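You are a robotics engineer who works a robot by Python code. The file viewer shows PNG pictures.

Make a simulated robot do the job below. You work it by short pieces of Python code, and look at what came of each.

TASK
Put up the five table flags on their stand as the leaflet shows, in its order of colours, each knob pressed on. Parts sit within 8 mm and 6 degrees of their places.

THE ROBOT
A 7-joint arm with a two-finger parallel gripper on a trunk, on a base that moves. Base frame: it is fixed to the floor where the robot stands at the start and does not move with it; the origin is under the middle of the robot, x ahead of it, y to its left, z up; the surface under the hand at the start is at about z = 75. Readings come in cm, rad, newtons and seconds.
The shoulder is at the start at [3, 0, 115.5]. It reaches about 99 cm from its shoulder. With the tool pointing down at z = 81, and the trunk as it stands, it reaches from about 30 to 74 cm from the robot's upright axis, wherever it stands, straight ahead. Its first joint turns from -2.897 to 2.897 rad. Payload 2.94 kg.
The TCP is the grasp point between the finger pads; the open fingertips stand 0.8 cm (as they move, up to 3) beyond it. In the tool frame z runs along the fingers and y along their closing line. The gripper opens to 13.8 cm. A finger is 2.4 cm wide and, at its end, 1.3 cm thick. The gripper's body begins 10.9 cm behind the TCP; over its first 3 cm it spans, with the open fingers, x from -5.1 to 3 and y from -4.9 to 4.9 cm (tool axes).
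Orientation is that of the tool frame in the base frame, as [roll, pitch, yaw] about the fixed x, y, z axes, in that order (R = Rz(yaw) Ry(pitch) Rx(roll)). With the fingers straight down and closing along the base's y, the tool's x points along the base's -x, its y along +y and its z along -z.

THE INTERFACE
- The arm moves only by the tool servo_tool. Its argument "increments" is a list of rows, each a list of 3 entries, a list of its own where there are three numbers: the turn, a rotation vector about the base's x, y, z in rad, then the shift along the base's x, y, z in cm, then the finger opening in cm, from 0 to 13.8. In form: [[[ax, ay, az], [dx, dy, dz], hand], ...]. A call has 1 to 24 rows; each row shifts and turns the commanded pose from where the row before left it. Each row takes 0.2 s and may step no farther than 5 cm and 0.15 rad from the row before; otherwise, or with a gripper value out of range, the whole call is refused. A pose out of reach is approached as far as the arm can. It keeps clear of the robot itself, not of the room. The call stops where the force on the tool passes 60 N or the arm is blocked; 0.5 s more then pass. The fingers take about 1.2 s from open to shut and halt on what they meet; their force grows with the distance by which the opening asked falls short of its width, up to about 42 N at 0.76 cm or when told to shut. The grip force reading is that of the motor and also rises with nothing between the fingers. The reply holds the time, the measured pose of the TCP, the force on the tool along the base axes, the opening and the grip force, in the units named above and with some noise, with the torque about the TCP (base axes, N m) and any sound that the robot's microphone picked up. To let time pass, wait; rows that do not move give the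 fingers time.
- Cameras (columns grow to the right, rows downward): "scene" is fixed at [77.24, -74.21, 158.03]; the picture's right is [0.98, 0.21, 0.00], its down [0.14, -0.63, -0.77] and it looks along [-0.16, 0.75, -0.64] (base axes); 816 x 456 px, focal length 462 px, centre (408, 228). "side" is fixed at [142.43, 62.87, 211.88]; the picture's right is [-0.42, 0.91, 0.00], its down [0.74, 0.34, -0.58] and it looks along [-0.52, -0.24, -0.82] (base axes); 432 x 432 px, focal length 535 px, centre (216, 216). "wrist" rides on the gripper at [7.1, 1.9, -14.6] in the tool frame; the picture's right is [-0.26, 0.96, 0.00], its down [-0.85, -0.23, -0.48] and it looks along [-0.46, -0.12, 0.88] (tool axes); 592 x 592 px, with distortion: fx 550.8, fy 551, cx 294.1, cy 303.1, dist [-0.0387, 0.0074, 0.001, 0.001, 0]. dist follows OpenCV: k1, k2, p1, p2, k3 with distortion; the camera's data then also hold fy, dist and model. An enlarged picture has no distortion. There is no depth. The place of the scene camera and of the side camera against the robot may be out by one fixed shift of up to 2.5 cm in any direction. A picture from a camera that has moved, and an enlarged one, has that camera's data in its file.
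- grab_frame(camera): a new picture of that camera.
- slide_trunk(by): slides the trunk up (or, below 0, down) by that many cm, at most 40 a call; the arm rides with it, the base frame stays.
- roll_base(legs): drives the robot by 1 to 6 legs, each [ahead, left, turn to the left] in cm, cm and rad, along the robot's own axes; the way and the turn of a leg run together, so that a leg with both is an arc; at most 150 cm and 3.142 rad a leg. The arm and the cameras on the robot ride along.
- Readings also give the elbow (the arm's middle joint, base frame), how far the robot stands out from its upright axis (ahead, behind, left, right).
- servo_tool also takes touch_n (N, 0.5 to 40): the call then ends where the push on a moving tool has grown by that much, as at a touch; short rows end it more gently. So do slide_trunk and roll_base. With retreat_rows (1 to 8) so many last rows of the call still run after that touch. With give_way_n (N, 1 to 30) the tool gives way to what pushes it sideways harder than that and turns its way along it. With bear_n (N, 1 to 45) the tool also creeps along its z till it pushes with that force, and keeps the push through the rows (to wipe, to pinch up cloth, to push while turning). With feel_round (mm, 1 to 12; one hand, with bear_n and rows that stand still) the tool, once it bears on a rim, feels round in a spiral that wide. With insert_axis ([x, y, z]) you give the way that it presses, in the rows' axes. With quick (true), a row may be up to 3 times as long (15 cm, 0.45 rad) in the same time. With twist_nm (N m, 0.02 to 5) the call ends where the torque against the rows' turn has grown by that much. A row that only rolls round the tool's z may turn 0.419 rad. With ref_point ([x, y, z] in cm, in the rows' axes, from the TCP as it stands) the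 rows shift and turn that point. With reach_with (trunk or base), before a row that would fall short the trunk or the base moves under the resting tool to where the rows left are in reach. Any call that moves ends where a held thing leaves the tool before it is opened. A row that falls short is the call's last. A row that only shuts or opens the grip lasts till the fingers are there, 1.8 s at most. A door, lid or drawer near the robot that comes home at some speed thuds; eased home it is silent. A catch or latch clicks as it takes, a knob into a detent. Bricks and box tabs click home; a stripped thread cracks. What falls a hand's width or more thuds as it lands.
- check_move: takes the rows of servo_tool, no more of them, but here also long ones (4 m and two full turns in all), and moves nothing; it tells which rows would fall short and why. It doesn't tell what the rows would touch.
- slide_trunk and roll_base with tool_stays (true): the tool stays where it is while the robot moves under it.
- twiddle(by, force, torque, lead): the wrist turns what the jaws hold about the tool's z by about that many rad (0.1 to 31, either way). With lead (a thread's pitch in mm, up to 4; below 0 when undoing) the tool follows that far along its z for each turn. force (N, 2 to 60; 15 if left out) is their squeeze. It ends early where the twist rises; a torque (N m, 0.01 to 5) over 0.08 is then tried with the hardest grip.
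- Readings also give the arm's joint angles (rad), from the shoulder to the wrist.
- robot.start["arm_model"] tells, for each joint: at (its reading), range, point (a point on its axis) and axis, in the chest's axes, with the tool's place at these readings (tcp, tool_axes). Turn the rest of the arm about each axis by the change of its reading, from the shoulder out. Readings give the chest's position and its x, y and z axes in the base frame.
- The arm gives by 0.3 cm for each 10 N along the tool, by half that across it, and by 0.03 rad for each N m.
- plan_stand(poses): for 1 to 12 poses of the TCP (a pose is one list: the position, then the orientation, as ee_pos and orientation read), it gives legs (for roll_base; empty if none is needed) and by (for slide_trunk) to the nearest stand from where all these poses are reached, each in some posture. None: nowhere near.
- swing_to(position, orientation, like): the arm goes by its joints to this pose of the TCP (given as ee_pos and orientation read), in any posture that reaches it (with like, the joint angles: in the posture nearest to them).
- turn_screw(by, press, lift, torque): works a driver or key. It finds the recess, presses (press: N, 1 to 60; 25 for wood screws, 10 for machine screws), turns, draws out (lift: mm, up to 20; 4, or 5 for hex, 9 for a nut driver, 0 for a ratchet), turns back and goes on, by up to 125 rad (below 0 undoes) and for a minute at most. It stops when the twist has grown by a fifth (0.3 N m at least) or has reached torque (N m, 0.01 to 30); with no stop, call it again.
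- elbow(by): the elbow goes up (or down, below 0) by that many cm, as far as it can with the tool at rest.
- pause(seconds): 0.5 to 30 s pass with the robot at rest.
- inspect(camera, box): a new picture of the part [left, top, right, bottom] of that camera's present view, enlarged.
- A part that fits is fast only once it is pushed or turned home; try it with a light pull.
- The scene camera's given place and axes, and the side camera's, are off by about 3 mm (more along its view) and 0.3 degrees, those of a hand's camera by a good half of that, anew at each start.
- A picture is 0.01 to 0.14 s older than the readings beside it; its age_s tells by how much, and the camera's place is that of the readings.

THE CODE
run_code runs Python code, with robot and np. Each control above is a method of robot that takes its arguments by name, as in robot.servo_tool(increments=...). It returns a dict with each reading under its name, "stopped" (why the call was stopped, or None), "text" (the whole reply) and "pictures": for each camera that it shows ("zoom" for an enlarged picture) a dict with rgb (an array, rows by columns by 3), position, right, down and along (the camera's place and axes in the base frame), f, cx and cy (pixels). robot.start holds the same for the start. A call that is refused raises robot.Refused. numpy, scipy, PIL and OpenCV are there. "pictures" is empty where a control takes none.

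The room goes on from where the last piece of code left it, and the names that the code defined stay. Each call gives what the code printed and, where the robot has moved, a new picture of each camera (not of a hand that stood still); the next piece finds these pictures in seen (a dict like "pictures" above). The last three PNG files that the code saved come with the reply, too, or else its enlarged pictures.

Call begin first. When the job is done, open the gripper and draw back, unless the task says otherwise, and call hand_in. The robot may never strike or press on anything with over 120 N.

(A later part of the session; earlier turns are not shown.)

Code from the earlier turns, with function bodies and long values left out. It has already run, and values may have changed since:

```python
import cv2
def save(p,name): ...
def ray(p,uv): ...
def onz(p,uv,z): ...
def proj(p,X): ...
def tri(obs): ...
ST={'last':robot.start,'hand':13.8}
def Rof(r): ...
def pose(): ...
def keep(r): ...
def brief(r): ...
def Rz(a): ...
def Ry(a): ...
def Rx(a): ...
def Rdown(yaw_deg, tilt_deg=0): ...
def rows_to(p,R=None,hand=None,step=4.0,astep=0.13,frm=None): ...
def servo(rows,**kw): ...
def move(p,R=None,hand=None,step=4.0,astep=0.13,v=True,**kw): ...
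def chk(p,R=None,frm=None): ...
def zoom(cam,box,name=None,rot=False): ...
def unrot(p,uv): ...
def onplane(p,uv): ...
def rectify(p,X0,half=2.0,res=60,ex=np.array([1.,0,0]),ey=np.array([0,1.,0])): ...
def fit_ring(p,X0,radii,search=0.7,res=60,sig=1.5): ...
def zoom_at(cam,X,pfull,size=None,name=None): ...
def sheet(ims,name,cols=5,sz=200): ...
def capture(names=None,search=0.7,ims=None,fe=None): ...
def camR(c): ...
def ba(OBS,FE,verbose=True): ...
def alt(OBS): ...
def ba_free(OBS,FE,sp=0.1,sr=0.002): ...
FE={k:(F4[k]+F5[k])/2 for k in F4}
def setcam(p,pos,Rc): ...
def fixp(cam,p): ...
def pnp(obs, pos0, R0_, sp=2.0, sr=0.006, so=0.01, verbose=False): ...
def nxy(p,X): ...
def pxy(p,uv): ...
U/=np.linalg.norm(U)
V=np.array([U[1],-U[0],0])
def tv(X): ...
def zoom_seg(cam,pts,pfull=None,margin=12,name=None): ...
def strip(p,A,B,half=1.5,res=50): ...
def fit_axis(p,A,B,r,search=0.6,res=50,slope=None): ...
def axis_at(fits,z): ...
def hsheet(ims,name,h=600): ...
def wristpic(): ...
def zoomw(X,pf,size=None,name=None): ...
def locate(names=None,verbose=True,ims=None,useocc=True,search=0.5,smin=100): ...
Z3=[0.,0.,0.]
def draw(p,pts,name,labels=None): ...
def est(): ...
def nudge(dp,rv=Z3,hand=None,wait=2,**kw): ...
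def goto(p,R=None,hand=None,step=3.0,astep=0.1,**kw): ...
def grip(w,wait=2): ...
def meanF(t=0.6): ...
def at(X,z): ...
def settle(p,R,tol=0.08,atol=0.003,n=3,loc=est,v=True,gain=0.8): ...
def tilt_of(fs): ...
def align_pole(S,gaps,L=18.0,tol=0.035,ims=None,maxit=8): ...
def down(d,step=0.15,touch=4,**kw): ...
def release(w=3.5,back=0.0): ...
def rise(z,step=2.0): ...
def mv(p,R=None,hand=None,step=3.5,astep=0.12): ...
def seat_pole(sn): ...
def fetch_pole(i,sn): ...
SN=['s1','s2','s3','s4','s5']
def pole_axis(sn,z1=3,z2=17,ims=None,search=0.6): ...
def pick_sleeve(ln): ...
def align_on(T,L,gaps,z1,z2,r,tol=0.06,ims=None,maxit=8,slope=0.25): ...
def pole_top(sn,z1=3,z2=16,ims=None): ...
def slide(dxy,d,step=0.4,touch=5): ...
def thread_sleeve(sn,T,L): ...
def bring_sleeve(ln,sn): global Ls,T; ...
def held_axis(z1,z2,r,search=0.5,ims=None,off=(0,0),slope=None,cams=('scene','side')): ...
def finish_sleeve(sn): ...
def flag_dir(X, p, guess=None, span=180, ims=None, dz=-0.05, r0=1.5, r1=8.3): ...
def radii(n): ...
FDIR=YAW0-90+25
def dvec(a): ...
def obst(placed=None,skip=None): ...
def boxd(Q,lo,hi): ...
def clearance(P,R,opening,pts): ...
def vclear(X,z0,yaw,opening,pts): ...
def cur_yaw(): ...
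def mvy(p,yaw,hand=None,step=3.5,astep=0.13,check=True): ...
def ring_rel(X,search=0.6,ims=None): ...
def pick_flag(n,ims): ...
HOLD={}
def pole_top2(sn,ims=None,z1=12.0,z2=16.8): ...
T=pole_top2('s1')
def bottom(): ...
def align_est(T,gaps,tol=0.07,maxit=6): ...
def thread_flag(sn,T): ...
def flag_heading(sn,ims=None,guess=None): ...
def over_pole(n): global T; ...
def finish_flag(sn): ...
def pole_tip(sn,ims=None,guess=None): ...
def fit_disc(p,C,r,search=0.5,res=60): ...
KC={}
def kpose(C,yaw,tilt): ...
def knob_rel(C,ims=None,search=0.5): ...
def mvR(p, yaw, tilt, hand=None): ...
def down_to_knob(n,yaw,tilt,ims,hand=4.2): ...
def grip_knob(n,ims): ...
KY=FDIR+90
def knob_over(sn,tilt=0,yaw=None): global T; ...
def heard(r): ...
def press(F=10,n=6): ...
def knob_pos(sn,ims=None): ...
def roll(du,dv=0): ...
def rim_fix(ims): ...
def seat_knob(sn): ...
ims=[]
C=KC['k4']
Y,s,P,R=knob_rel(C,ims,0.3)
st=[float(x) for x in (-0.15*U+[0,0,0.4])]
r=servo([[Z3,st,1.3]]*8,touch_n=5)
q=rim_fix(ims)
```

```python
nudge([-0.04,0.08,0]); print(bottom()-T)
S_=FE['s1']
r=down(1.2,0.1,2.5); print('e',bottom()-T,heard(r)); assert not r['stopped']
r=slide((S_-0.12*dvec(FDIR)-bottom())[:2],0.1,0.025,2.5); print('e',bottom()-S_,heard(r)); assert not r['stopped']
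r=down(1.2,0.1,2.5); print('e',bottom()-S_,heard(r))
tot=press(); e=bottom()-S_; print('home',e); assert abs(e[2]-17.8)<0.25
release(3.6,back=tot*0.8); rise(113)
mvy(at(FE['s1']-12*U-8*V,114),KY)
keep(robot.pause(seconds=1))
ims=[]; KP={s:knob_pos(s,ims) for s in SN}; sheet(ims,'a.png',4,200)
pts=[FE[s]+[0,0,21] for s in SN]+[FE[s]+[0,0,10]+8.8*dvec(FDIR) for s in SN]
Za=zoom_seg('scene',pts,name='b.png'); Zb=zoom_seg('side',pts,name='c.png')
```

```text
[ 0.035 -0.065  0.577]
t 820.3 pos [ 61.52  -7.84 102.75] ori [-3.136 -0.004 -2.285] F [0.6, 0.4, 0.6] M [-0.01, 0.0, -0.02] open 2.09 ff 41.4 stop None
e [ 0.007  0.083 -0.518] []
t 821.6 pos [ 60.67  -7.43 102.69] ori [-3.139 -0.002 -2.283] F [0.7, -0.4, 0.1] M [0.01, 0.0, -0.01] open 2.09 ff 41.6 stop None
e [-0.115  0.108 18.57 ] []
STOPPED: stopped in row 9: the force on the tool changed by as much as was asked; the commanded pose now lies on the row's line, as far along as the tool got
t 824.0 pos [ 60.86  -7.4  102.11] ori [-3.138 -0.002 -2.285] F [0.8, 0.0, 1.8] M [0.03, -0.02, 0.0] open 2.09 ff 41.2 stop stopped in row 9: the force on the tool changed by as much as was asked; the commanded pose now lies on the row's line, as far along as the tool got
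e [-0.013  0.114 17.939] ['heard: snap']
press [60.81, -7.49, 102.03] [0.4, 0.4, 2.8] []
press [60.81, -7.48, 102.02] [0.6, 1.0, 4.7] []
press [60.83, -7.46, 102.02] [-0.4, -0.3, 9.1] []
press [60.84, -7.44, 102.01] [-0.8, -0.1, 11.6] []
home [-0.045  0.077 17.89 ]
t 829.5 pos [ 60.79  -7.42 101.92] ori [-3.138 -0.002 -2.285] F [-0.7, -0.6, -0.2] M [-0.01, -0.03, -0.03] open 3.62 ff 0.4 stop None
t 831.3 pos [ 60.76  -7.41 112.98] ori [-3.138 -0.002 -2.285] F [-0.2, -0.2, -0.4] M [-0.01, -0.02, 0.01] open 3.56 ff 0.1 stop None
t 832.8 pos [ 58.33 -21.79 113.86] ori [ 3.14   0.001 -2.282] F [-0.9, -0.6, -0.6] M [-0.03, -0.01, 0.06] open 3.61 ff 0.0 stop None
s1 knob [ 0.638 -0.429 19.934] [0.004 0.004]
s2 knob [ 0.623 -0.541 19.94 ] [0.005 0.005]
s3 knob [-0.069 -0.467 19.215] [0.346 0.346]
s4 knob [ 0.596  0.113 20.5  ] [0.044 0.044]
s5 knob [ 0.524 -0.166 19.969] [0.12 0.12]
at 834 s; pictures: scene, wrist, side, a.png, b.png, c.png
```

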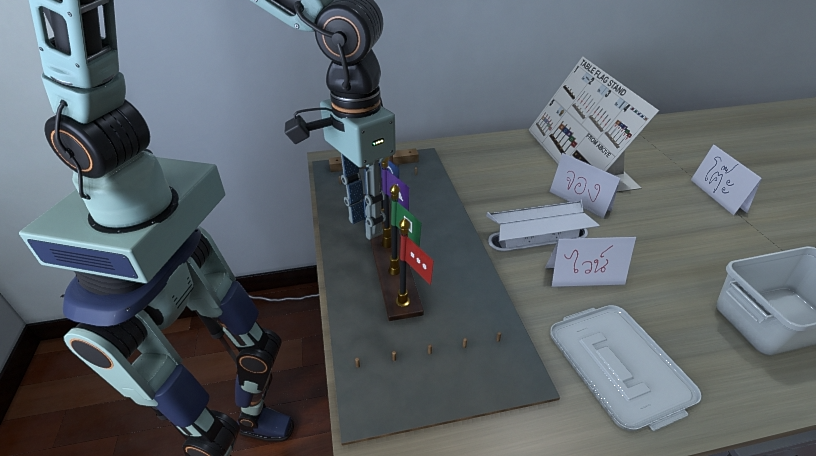

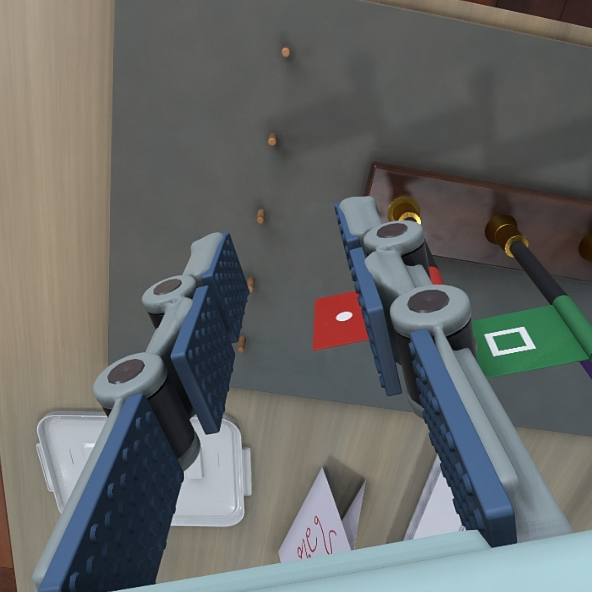

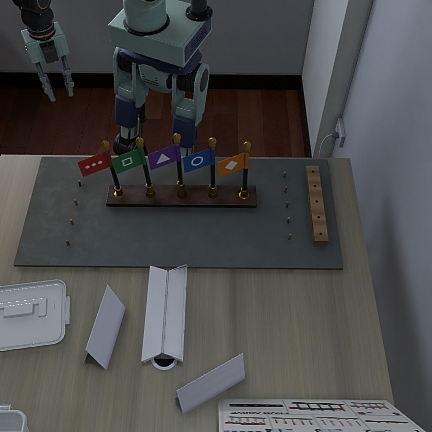

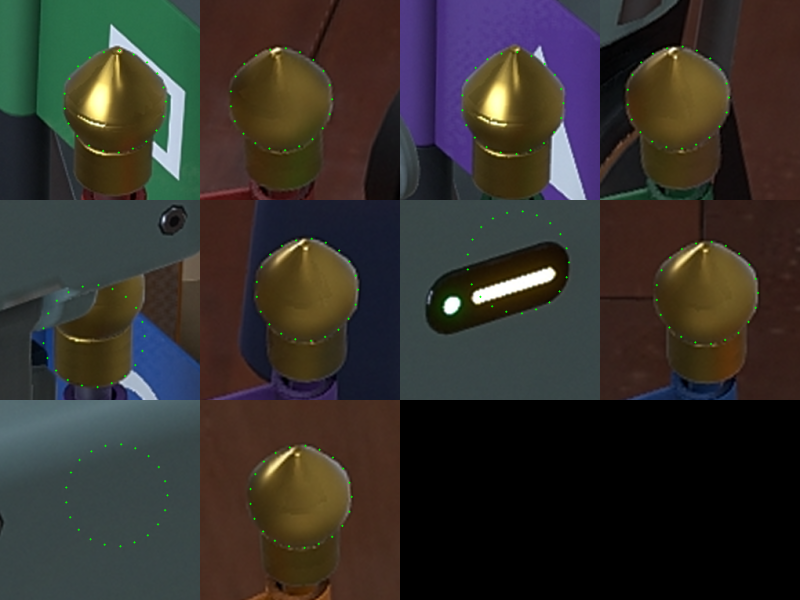

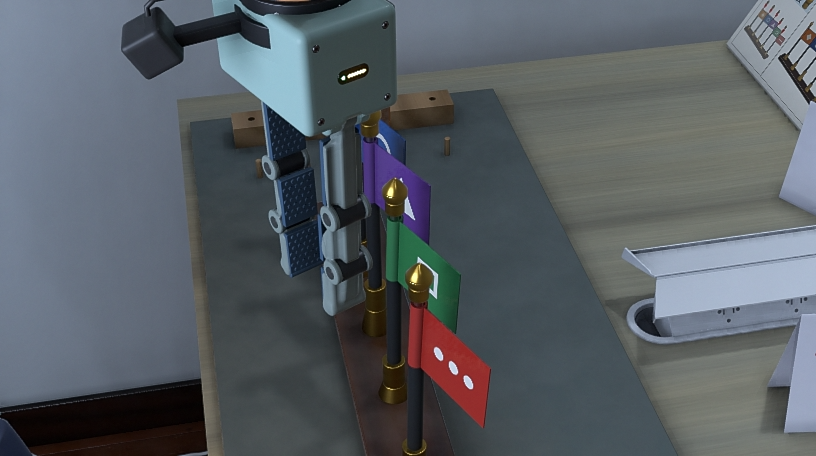

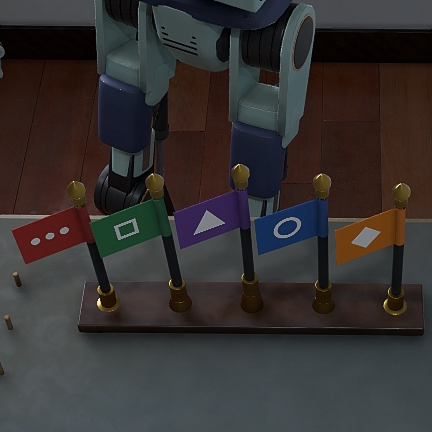

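```python
D=dvec(FDIR); Nn=dvec(FDIR+90)
def knob_side(sn,guess=None,search=0.9,ims=None):
    C=FE[sn]+[0,0,19.93]
    if guess is not None: C=at(guess,C[2])
    z=zoom_seg('side',[C]); X,s,vis=fit_disc(z,C,1.08,search)
    if ims is not None: ims.append(vis)
    Y=onz(z,proj(z,X),C[2]); e=Y-FE[sn]; return Y,np.array([e@D,e@Nn]),s
def knob_wrist(sn,guess,ims=None):
    Y,s,P,R=knob_rel(at(guess,FE[sn][2]+19.93),ims,0.4); return R.T@(Y-P)
def cage(sn,ims):
    Y,e,s=knob_side(sn,ims=ims); print('knob d,n',e)
    mvy(at(Y,112),KY,hand=3.8)
    goto(at(Y,Y[2]+4.5),Rdown(KY),step=2,n=1,atol=0.008,tol=0.15)
    P,_=est(); r=slide((Y-P)[:2]*0.8,P[2]-(Y[2]+1.3),0.4,2.5); assert not r['stopped']
    for it in range(3):
        q=knob_wrist(sn,Y,ims); print('in tool',q)
        if abs(q[1])<0.1: break
        d=pose()[1]@np.array([q[0],q[1],0]); nudge([0.8*d[0],0.8*d[1],0])
    grip(2.8,0); grip(2.35,1)
def shift_d(x):
    n=max(1,int(np.ceil(abs(x)/0.08)))
    r=servo([[Z3,[float(v) for v in D*x/n],float(ST['hand'])]]*n+[[Z3,Z3,float(ST['hand'])]]*2,touch_n=2)
    return r
ims=[]
cage('s2',ims)
for x in (-0.5,-0.45):
    r=shift_d(x); Y,e,s=knob_side('s2',est()[0],0.4,ims); print(x,e,round(s),'tcp',(est()[0]-FE['s2'])@D,r['force'],r['stopped'])
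sheet(ims,'a.png',6,200)
```

```text
knob d,n [0.826 0.015]
t 835.6 pos [ 57.48   0.79 111.96] ori [-3.137 -0.004 -2.279] F [-0.3, 0.8, -0.6] M [0.01, -0.04, 0.05] open 3.79 ff 0.1 stop None
settled 1 err [ 0.096  0.039 -0.012] [-2.025  1.146  4.685]
t 839.7 pos [ 57.47   0.8  103.69] ori [-3.141 -0.004 -2.277] F [-0.4, 0.8, -0.7] M [-0.01, -0.01, 0.02] open 3.79 ff 0.0 stop None
in tool [-0.084 -0.056  1.305]
t 840.3 pos [ 57.48   0.79 103.67] ori [-3.141 -0.004 -2.277] F [0.3, -0.3, 0.6] M [-0.02, -0.01, 0.02] open 2.79 ff 0.8 stop None
t 841.0 pos [ 57.48   0.78 103.67] ori [ 3.141 -0.004 -2.277] F [0.1, -0.7, 0.6] M [-0.01, 0.0, -0.04] open 2.32 ff 0.0 stop None
-0.5 [0.411 0.051] 37 tcp 0.28655647066706535 [0.3, -0.2, -0.6] None
-0.45 [-0.057  0.112] 36 tcp -0.17009215226606622 [0.3, -0.3, 0.1] None
at 845 s; pictures: scene, wrist, side, a.png
```

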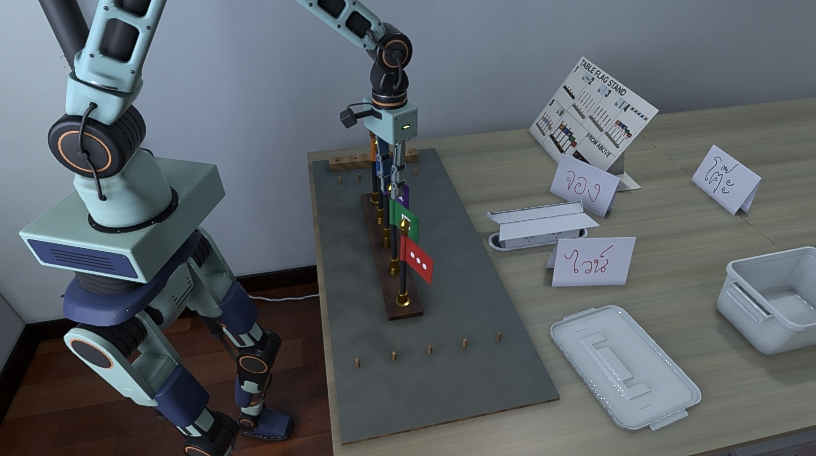

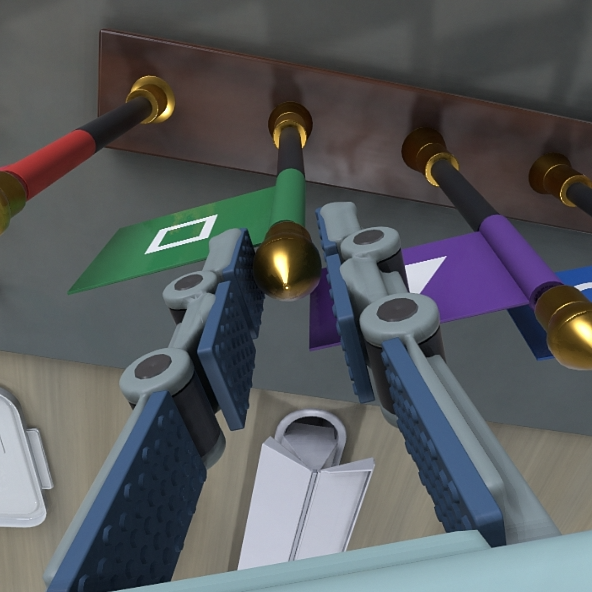

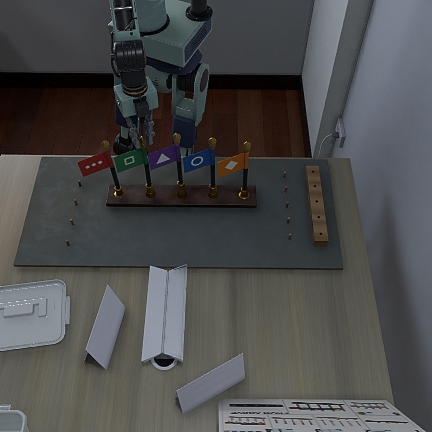

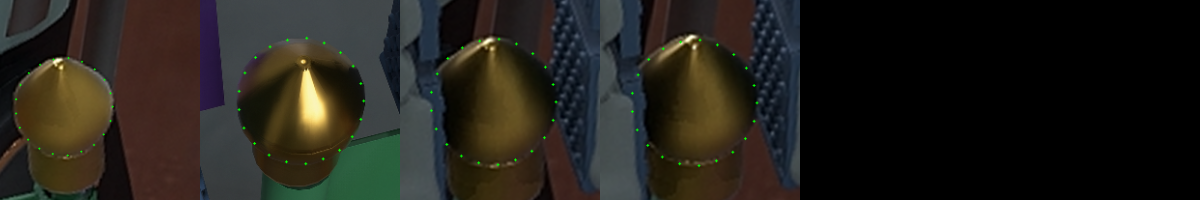

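```python
def rock(sn,ims,far=-0.58):
    for it in range(5):
        Y,e,s=knob_side(sn,est()[0],0.4,ims); print('out',e,round(s),'tcp',round((est()[0]-FE[sn])@D,2),ST['last']['force'],ST['last']['moment'])
        if e[0]<far+0.06: break
        r=shift_d(max(-0.45,(far-e[0])*0.9))
        if r['stopped']: break
    for it in range(5):
        Y,e,s=knob_side(sn,est()[0],0.4,ims); t=(est()[0]-FE[sn])@D; print('back',e,round(s),'tcp',round(t,2))
        if e[0]>-0.06: break
        r=shift_d(min(0.35,max(0.08,-e[0]*0.8)))
        if r['stopped']: break
    grip(2.7,1); grip(3.8,1)
    keep(robot.pause(seconds=1.5)); print('free',knob_side(sn,est()[0],0.9,ims)[1])
ims=[]; rock('s2',ims); sheet(ims,'a.png',6,200)
keep(robot.pause(seconds=3)); print('free',knob_side('s2')[1])
```

```text
out [-0.057  0.112] 36 tcp -0.17 [0.3, -0.3, 0.1] [0.0, -0.06, -0.04]
out [-0.524  0.17 ] 35 tcp -0.63 [0.2, 0.1, 0.4] [-0.01, -0.03, -0.03]
back [-0.524  0.17 ] 35 tcp -0.63
back [-0.179  0.097] 38 tcp -0.27
back [-0.02   0.063] 37 tcp -0.14
t 849.8 pos [ 56.79   1.48 103.91] ori [-3.141 -0.004 -2.277] F [-1.1, -0.5, 0.0] M [-0.01, 0.01, -0.01] open 2.74 ff 0.0 stop None
t 850.6 pos [ 56.79   1.47 103.91] ori [-3.141 -0.004 -2.277] F [0.2, 0.1, -0.1] M [0.02, 0.01, 0.0] open 3.77 ff 0.1 stop None
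free [0.261 0.019]
free [0.265 0.031]
at 855 s; pictures: scene, wrist, side, a.png
```

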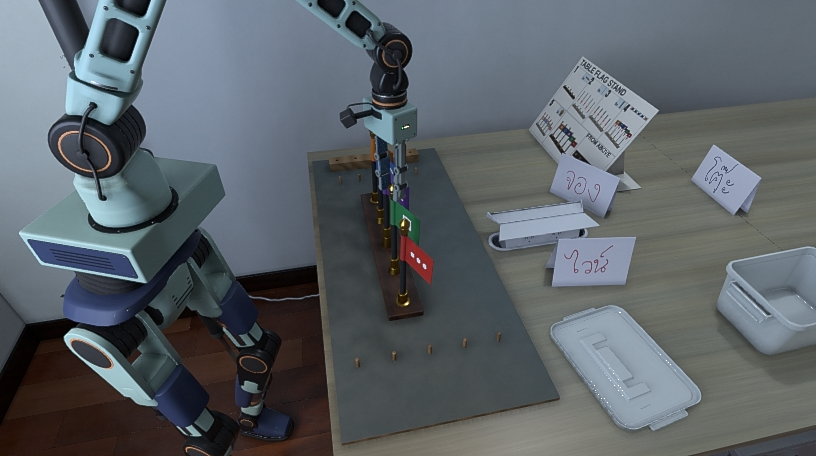

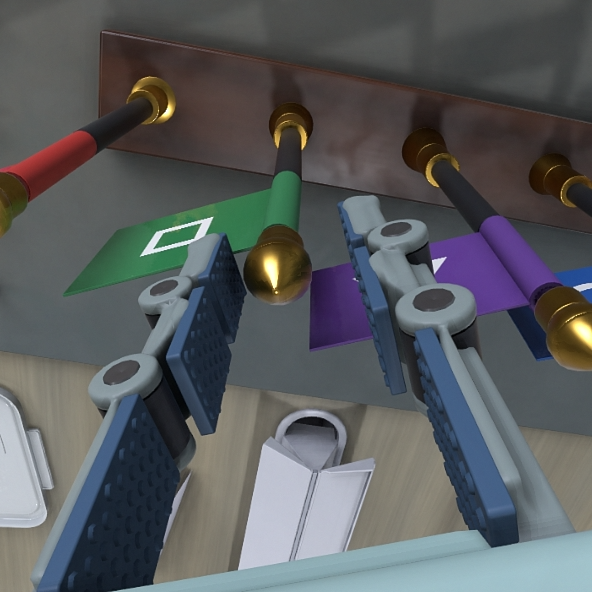

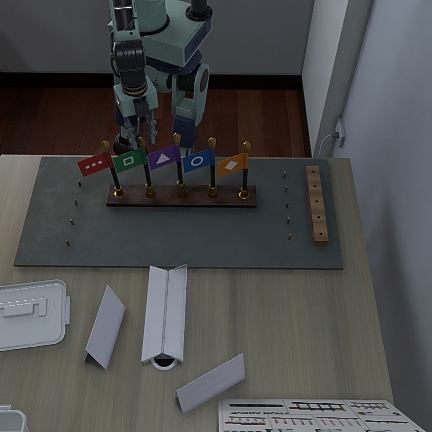

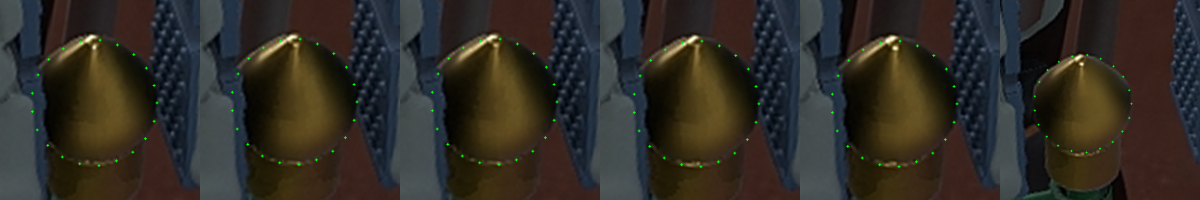

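```python
rise(112)
ims=[]; cage('s1',ims); rock('s1',ims,far=-0.66)
rise(113)
mvy(at(FE['s3']-14*V,122),KY,hand=6)
keep(robot.pause(seconds=1))
ims=[]; KP={s:knob_pos(s,ims) for s in SN}; sheet(ims,'a.png',4,200)
pts=[FE[s]+[0,0,21] for s in SN]+[FE[s]+[0,0,10]+8.8*dvec(FDIR) for s in SN]
Za=zoom_seg('scene',pts,name='b.png'); Zb=zoom_seg('side',pts,name='c.png')
```

```text
t 856.5 pos [ 56.83   1.59 112.02] ori [ 3.141 -0.002 -2.277] F [0.3, -0.6, -0.5] M [-0.02, -0.02, -0.01] open 3.77 ff 0.1 stop None
knob d,n [0.755 0.1  ]
t 857.9 pos [ 61.48  -7.96 111.93] ori [-3.142 -0.002 -2.287] F [0.0, -0.6, 0.4] M [0.0, 0.03, -0.01] open 3.77 ff 0.0 stop None
settled 0 err [-0.058 -0.038 -0.074] [-2.186  1.386 -4.651]
t 861.3 pos [ 61.49  -8.13 102.3 ] ori [-3.142 -0.002 -2.287] F [-0.4, 0.2, -0.2] M [0.0, 0.0, 0.02] open 3.77 ff 0.0 stop None
in tool [-0.032  0.109  1.25 ]
in tool [-0.027 -0.005  1.359]
t 862.7 pos [ 61.5   -7.98 102.37] ori [ 3.141 -0.003 -2.278] F [-0.5, 0.1, -0.2] M [-0.02, -0.03, 0.02] open 2.8 ff 0.0 stop None
t 863.4 pos [ 61.5   -7.98 102.37] ori [ 3.141 -0.003 -2.278] F [0.1, -0.3, -0.3] M [0.0, 0.01, -0.03] open 2.37 ff 0.1 stop None
out [0.803 0.196] 42 tcp 0.76 [0.1, -0.3, -0.3] [0.0, 0.01, -0.03]
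out [0.43  0.196] 41 tcp 0.29 [0.4, 0.3, 0.0] [0.02, -0.01, -0.01]
out [0.013 0.109] 44 tcp -0.07 [-0.5, 0.8, -0.7] [-0.02, -0.02, -0.01]
out [-0.494  0.124] 41 tcp -0.64 [-0.5, 0.2, -0.5] [0.01, -0.02, 0.01]
out [-0.6    0.215] 42 tcp -0.67 [-0.5, 0.7, -0.1] [0.05, 0.0, 0.0]
back [-0.746  0.131] 42 tcp -0.86
back [-0.429  0.231] 43 tcp -0.47
back [-0.014  0.062] 43 tcp -0.08
t 874.6 pos [ 60.84  -7.5  102.36] ori [ 3.141 -0.003 -2.278] F [-0.4, -0.7, -0.4] M [-0.02, -0.01, 0.0] open 2.67 ff 0.4 stop None
t 875.4 pos [ 60.84  -7.49 102.36] ori [ 3.141 -0.003 -2.278] F [0.4, -0.2, -2.0] M [-0.02, 0.03, 0.03] open 3.78 ff 0.0 stop None
free [0.118 0.069]
t 878.7 pos [ 60.71  -7.41 112.94] ori [ 3.141 -0.003 -2.278] F [1.3, -0.8, 0.4] M [0.04, -0.01, 0.0] open 3.78 ff 0.4 stop None
t 882.0 pos [ 40.36   4.64 122.06] ori [-3.139 -0.001 -2.285] F [0.1, 0.7, -0.7] M [-0.01, 0.04, -0.03] open 5.99 ff 0.1 stop None
s1 knob [ 0.12   0.016 19.919] [0.004 0.004]
s2 knob [ 0.271 -0.209 19.927] [0.008 0.008]
s3 knob [ 0.198 -0.253 19.934] [0.006 0.006]
s4 knob [ 0.256 -0.227 19.929] [0.012 0.012]
s5 knob [ 0.508 -0.388 19.921] [0.004 0.004]
at 883 s; pictures: scene, wrist, side, a.png, b.png, c.png
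```

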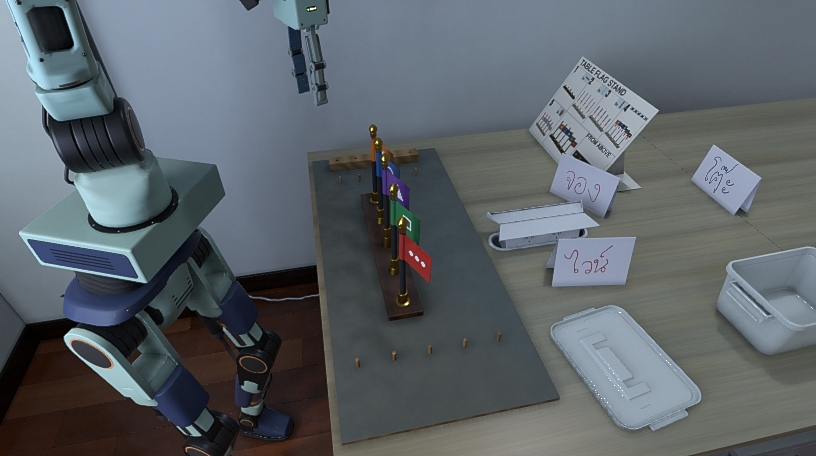

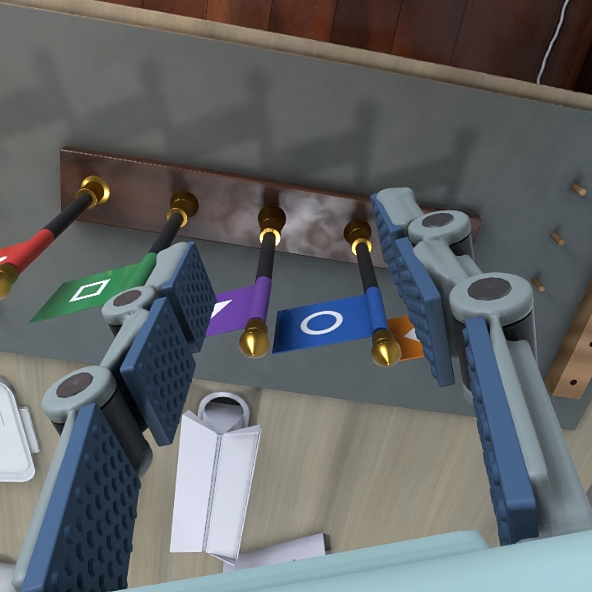

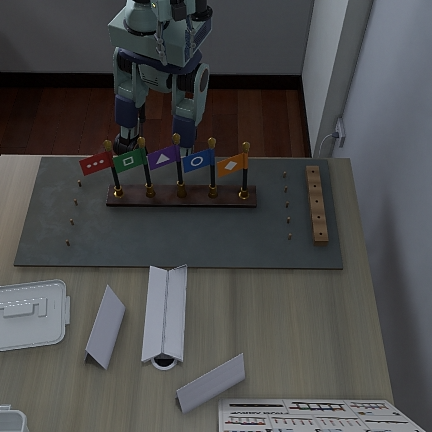

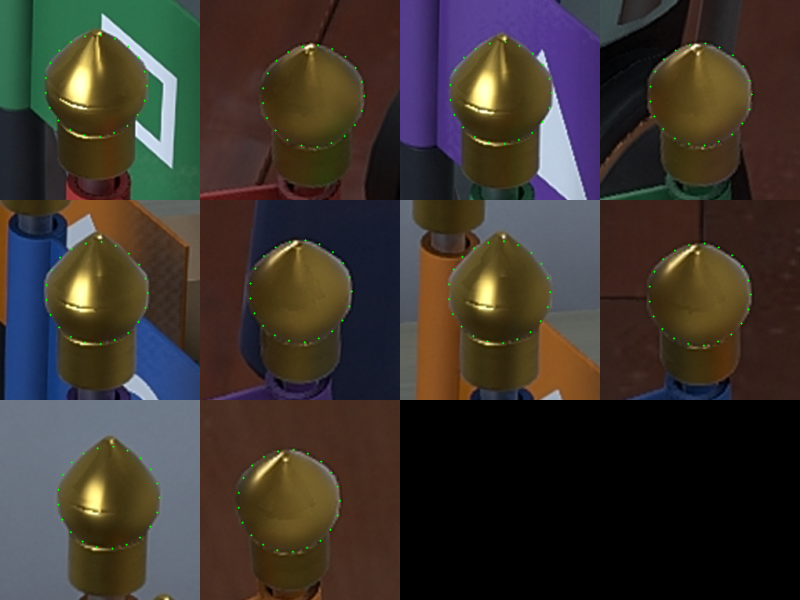

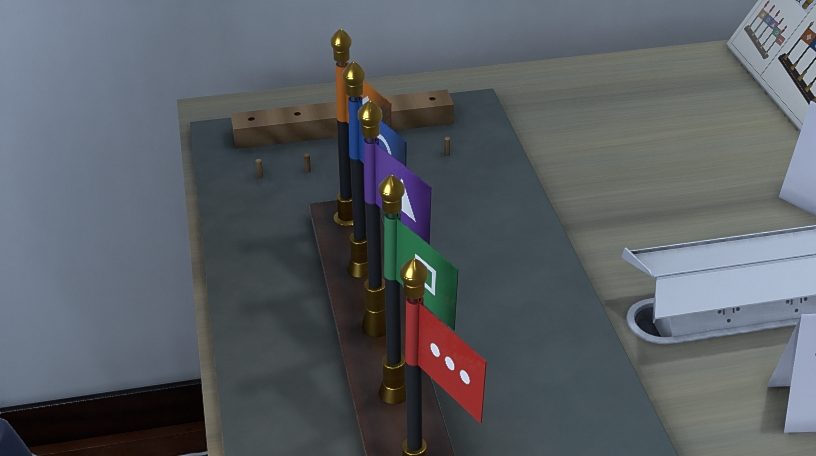

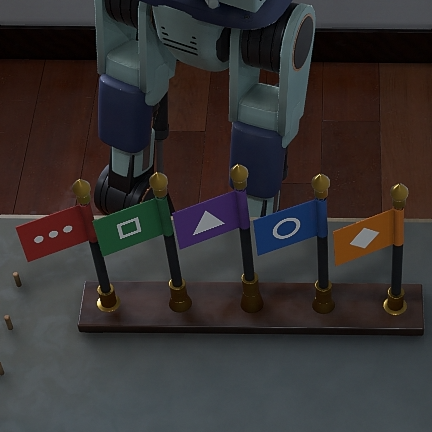

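```python
from scipy.ndimage import map_coordinates
from scipy.optimize import minimize
def edge_plane(p,X,g,r0,r1,ims):
    res=40; im,n=rectify(p,X,9.5,res)
    f=cv2.GaussianBlur(np.sqrt(im.astype(np.float32)+4),(0,0),1.2)
    gx=[cv2.Sobel(f[...,c],cv2.CV_32F,1,0) for c in range(3)];gy=[cv2.Sobel(f[...,c],cv2.CV_32F,0,1) for c in range(3)]
    rs=np.arange(r0,r1,0.08)
    def pts(a,o):
        a=np.radians(a); return n+res*(rs*np.cos(a)-o*np.sin(a)),n+res*(rs*np.sin(a)+o*np.cos(a))
    def sc_(a,o):
        x,y=pts(a,o); ar=np.radians(a)
        G=np.stack([-np.sin(ar)*map_coordinates(gx[c],[y,x],order=1)+np.cos(ar)*map_coordinates(gy[c],[y,x],order=1) for c in range(3)],-1)
        return np.mean(np.sqrt(np.linalg.norm(G,axis=1)))
    s,a,o=max((sc_(a,o),a,o) for a in np.arange(g-12,g+12,0.4) for o in np.arange(-0.4,0.41,0.04))
    a,o=minimize(lambda x:-sc_(*x),[a,o],method='Nelder-Mead',options=dict(initial_simplex=[[a,o],[a+0.3,o],[a,o+0.03]])).x
    x,y=pts(a,o); vis=im.copy()
    for i in range(0,len(x),6): cv2.circle(vis,(int(x[i]),int(y[i])),2,(255,255,0),-1)
    ims.append(vis[::-1][n-120:,n-120:])
    A=X+[(x[0]-n)/res,(y[0]-n)/res,0];B=X+[(x[-1]-n)/res,(y[-1]-n)/res,0]
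    return np.cross(A-p['position'],B-p['position'])
def headings(KP,name='a.png'):
    ims=[]
    for sn in SN:
        X=FE[sn]+(KP[sn]-FE[sn])*[0.9,0.9,0]+[0,0,17.15]+0.08*D
        pts=[X,X+8.8*D,X-[0,0,7]]
        Ns=[edge_plane(zoom_seg(c,pts),X,FDIR,1.2,8.4,ims) for c in('scene','side')]
        d=np.cross(*Ns); d*=np.sign(d@D)/np.linalg.norm(d)
        print(sn,'heading error',round(np.degrees(np.arctan2(d[1],d[0]))-FDIR,1),'droop',round(-np.degrees(np.arcsin(d[2])),1))
    sheet(ims,name,4,260)
headings(KP)
```

```text
s1 heading error 0.8 droop 1.6
s2 heading error 1.1 droop 2.3
s3 heading error 0.5 droop 2.5
s4 heading error -7.5 droop 9.3
s5 heading error 0.1 droop 2.9
at 883 s; pictures: a.png
```

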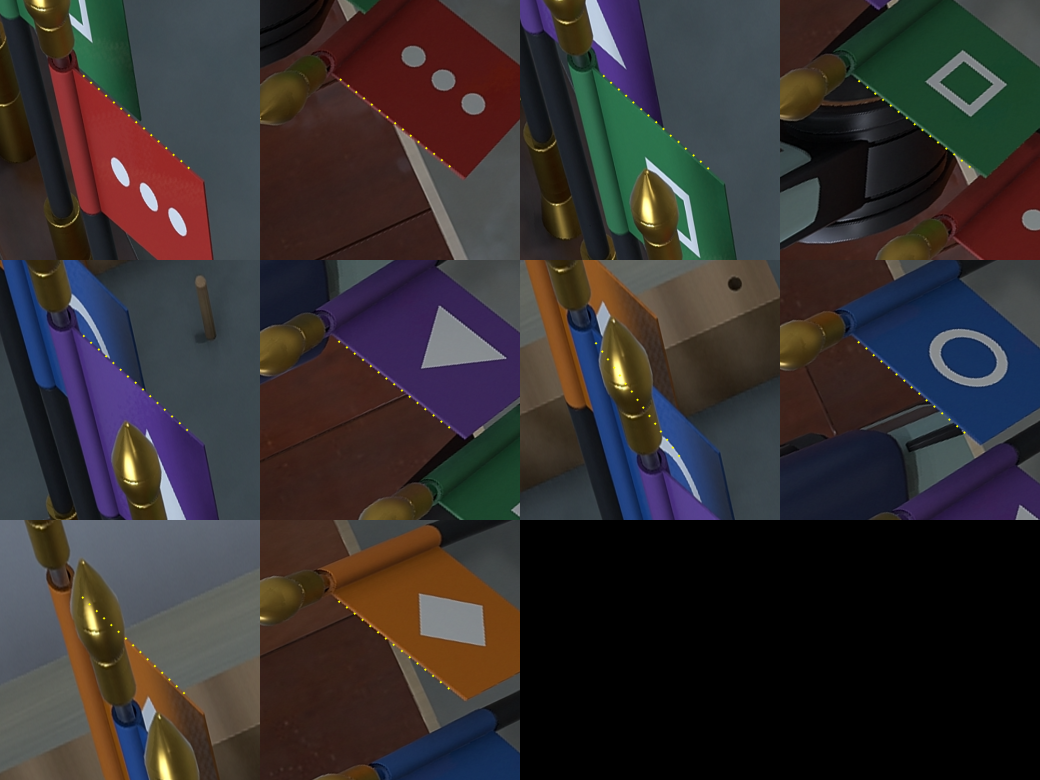

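```python
X=FE['s4']+(KP['s4']-FE['s4'])*[0.9,0.9,0]+[0,0,17.15]+0.08*D
pts=[X]+[X+8.75*dvec(FDIR+a)-[0,0,0.35] for a in(-6,0,6)]
Za=zoom_seg('scene',pts); draw(Za,pts,'b.png',['','-6','0','+6'])
Zb=zoom_seg('side',pts); draw(Zb,pts,'c.png',['','-6','0','+6'])
```

```text
at 883 s; pictures: b.png, c.png
```

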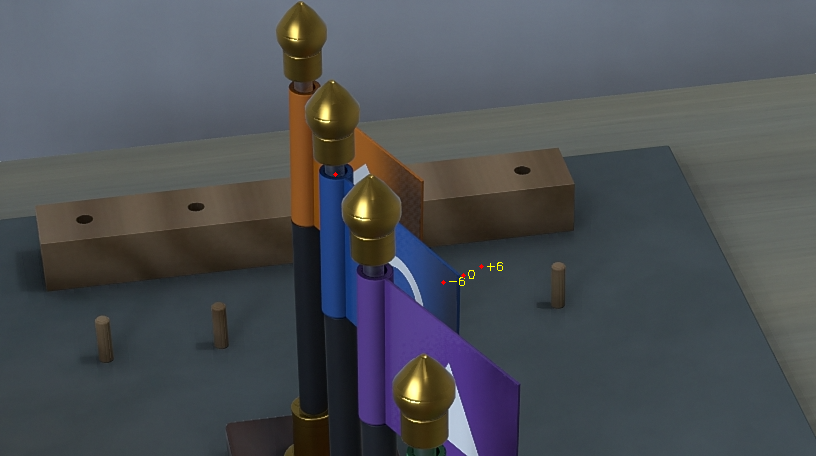

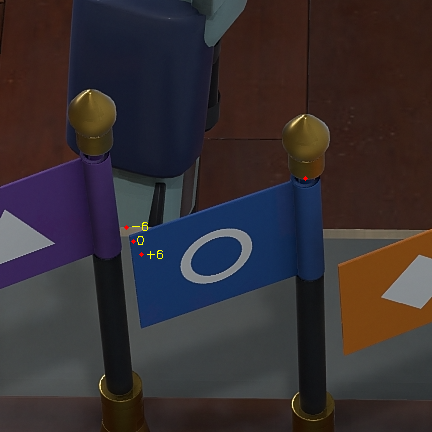

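```python
ims=[]; cage('s5',ims); rock('s5',ims,far=-0.6)
rise(114)
mvy(at(FE['s3']-16*V,124),KY,hand=13.8)
keep(robot.pause(seconds=1))
ims=[]; KP={s:knob_pos(s,ims) for s in SN}
headings(KP)
pts=[FE[s]+[0,0,22] for s in SN]+[FE[s]+[0,0,10]+8.8*dvec(FDIR) for s in SN]+[FE[s]-[0,0,5] for s in SN]
Za=zoom_seg('scene',pts,name='b.png'); Zb=zoom_seg('side',pts,name='c.png')
```

```text
knob d,n [0.654 0.071]
t 885.6 pos [ 45.35  27.75 111.81] ori [-3.141 -0.004 -2.286] F [-0.4, -0.3, 0.1] M [0.01, -0.01, -0.01] open 3.81 ff 0.0 stop None
settled 1 err [-0.127 -0.038  0.056] [ 3.224 -1.807  3.592]
t 889.8 pos [ 45.39  27.89 102.3 ] ori [ 3.139  0.004 -2.277] F [0.2, 0.6, -0.5] M [0.0, 0.0, -0.01] open 3.81 ff 0.0 stop None
in tool [ 0.115 -0.052  1.264]
t 890.3 pos [ 45.38  27.88 102.3 ] ori [ 3.139  0.004 -2.277] F [-0.5, 0.0, 0.1] M [0.0, 0.0, 0.01] open 2.79 ff 0.4 stop None
t 891.1 pos [ 45.38  27.88 102.3 ] ori [ 3.139  0.004 -2.277] F [0.6, -0.5, -0.8] M [0.02, 0.02, -0.01] open 2.3 ff 0.5 stop None
out [0.783 0.073] 25 tcp 0.62 [0.6, -0.5, -0.8] [0.02, 0.02, -0.01]
out [0.317 0.063] 25 tcp 0.23 [-0.5, 0.5, 0.5] [-0.02, -0.02, 0.02]
out [-0.115  0.083] 27 tcp -0.22 [-0.1, 0.3, 0.3] [0.02, 0.02, 0.01]
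out [-0.641  0.042] 23 tcp -0.74 [0.4, -0.2, 0.0] [-0.03, 0.03, -0.02]
back [-0.641  0.042] 23 tcp -0.74
back [-0.313  0.118] 25 tcp -0.41
back [-0.009  0.011] 24 tcp -0.21
t 900.3 pos [ 44.78  28.45 102.27] ori [ 3.139  0.004 -2.277] F [-0.6, 0.2, -0.1] M [0.03, -0.02, 0.02] open 2.67 ff 0.0 stop None
t 901.1 pos [ 44.78  28.45 102.27] ori [ 3.139  0.004 -2.277] F [-0.4, -0.7, 0.9] M [0.01, 0.02, -0.01] open 3.78 ff 0.0 stop None
free [0.162 0.175]
t 904.4 pos [ 44.6   28.26 114.  ] ori [ 3.139  0.004 -2.277] F [0.3, -0.1, -0.3] M [-0.02, 0.0, 0.03] open 3.8 ff 0.4 stop None
t 907.0 pos [ 38.39   3.94 123.96] ori [ 3.138  0.004 -2.284] F [-0.5, 0.8, -0.4] M [-0.03, -0.02, 0.0] open 13.8 ff 0.1 stop None
s1 knob [ 0.177 -0.028 19.927] [0.01 0.01]
s2 knob [ 0.361 -0.287 19.934] [0.006 0.006]
s3 knob [ 0.311 -0.339 19.922] [0.003 0.003]
s4 knob [ 0.331 -0.301 19.922] [0.014 0.014]
s5 knob [ 0.129 -0.043 19.89 ] [0.011 0.011]
s1 heading error 0.8 droop 1.9
s2 heading error 1.1 droop 2.6
s3 heading error 0.4 droop 2.9
s4 heading error -6.5 droop 8.4
s5 heading error 0.0 droop 1.5
at 908 s; pictures: scene, wrist, side, a.png, b.png, c.png
```

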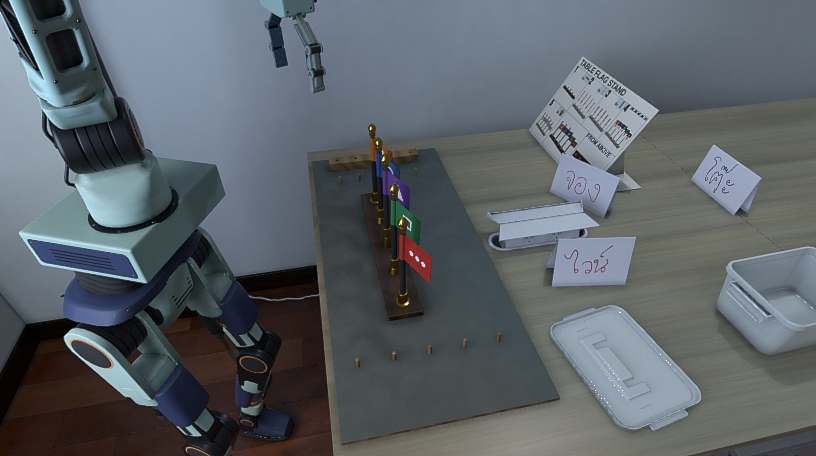

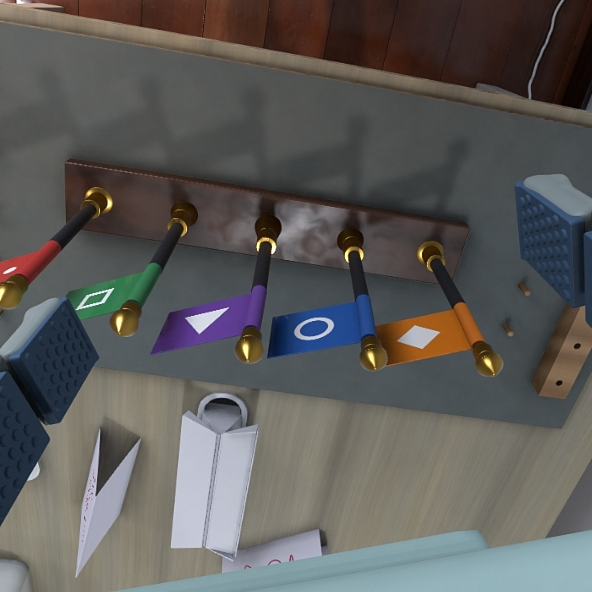

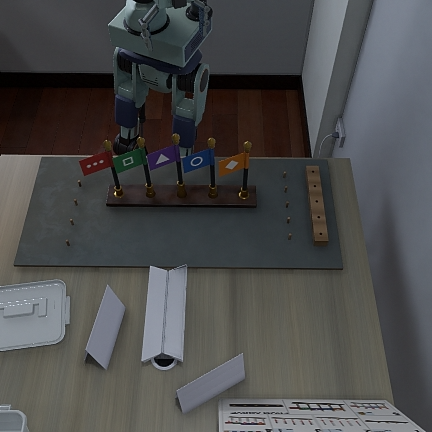

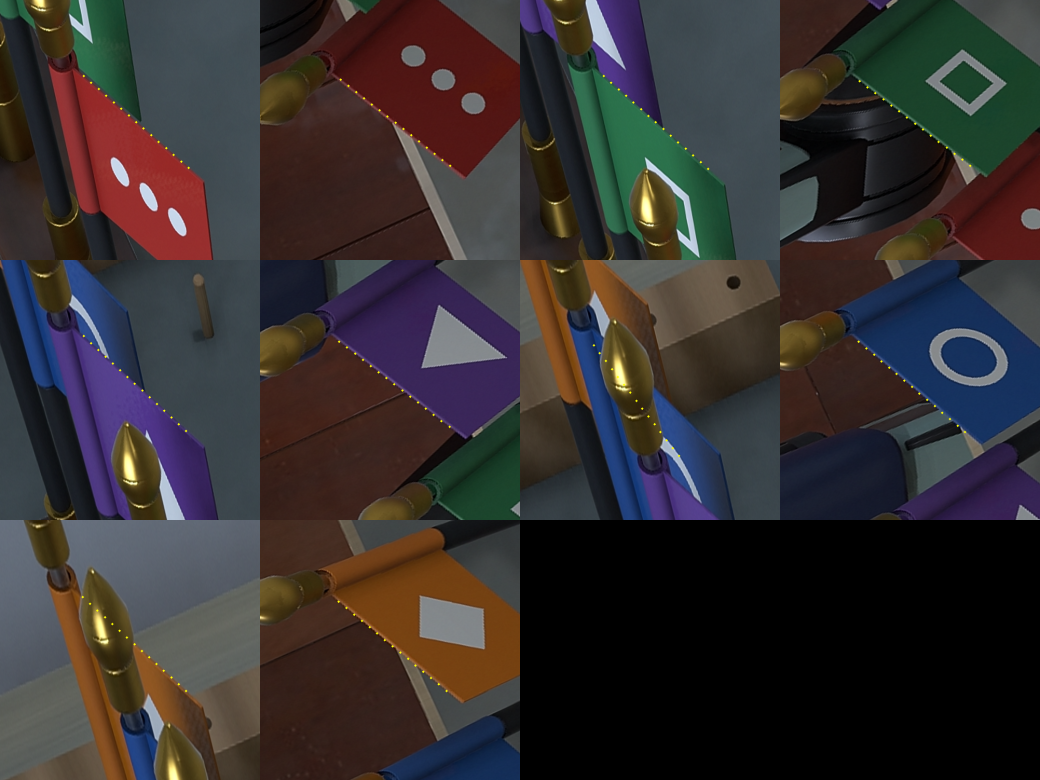

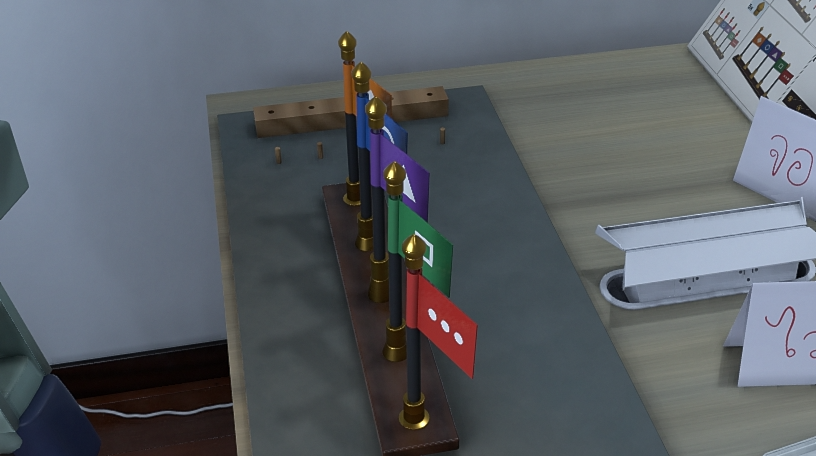

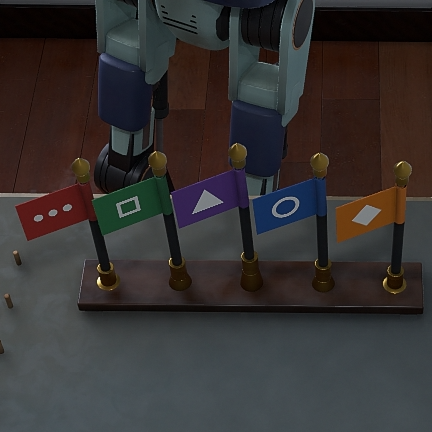

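```python
ims=[]; pw=wristpic()
for sn in ('s3','s4'):
    X=FE[sn]+(KP[sn]-FE[sn])*[0.9,0.9,0]+[0,0,17.15]+0.08*D
    pts=[X,X+8.8*D,X-[0,0,7]]
    Ns=[edge_plane(zoom_seg('wrist',pts,pw),X,FDIR,2.0,8.4,ims),edge_plane(zoom_seg('side',pts),X,FDIR,1.2,8.4,ims)]
    d=np.cross(*Ns); d*=np.sign(d@D)/np.linalg.norm(d)
    print(sn,'heading error',round(np.degrees(np.arctan2(d[1],d[0]))-FDIR,1),'droop',round(-np.degrees(np.arcsin(d[2])),1))
sheet(ims,'a.png',4,260)
```

```text
s3 heading error 1.0 droop 2.3
s4 heading error -1.8 droop 2.8
at 908 s; pictures: a.png
```

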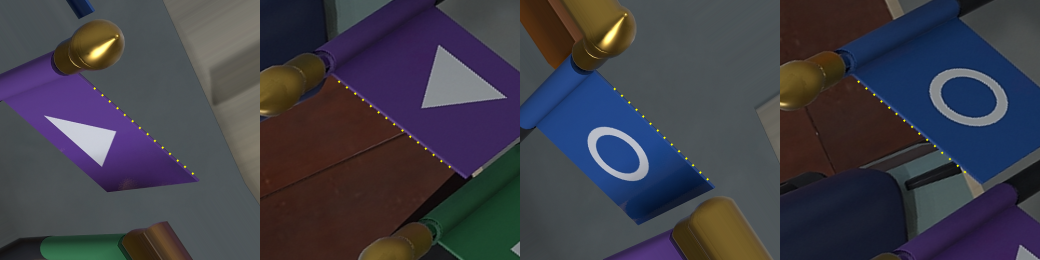

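Request:
hand_in()

```text
Handed in.
```

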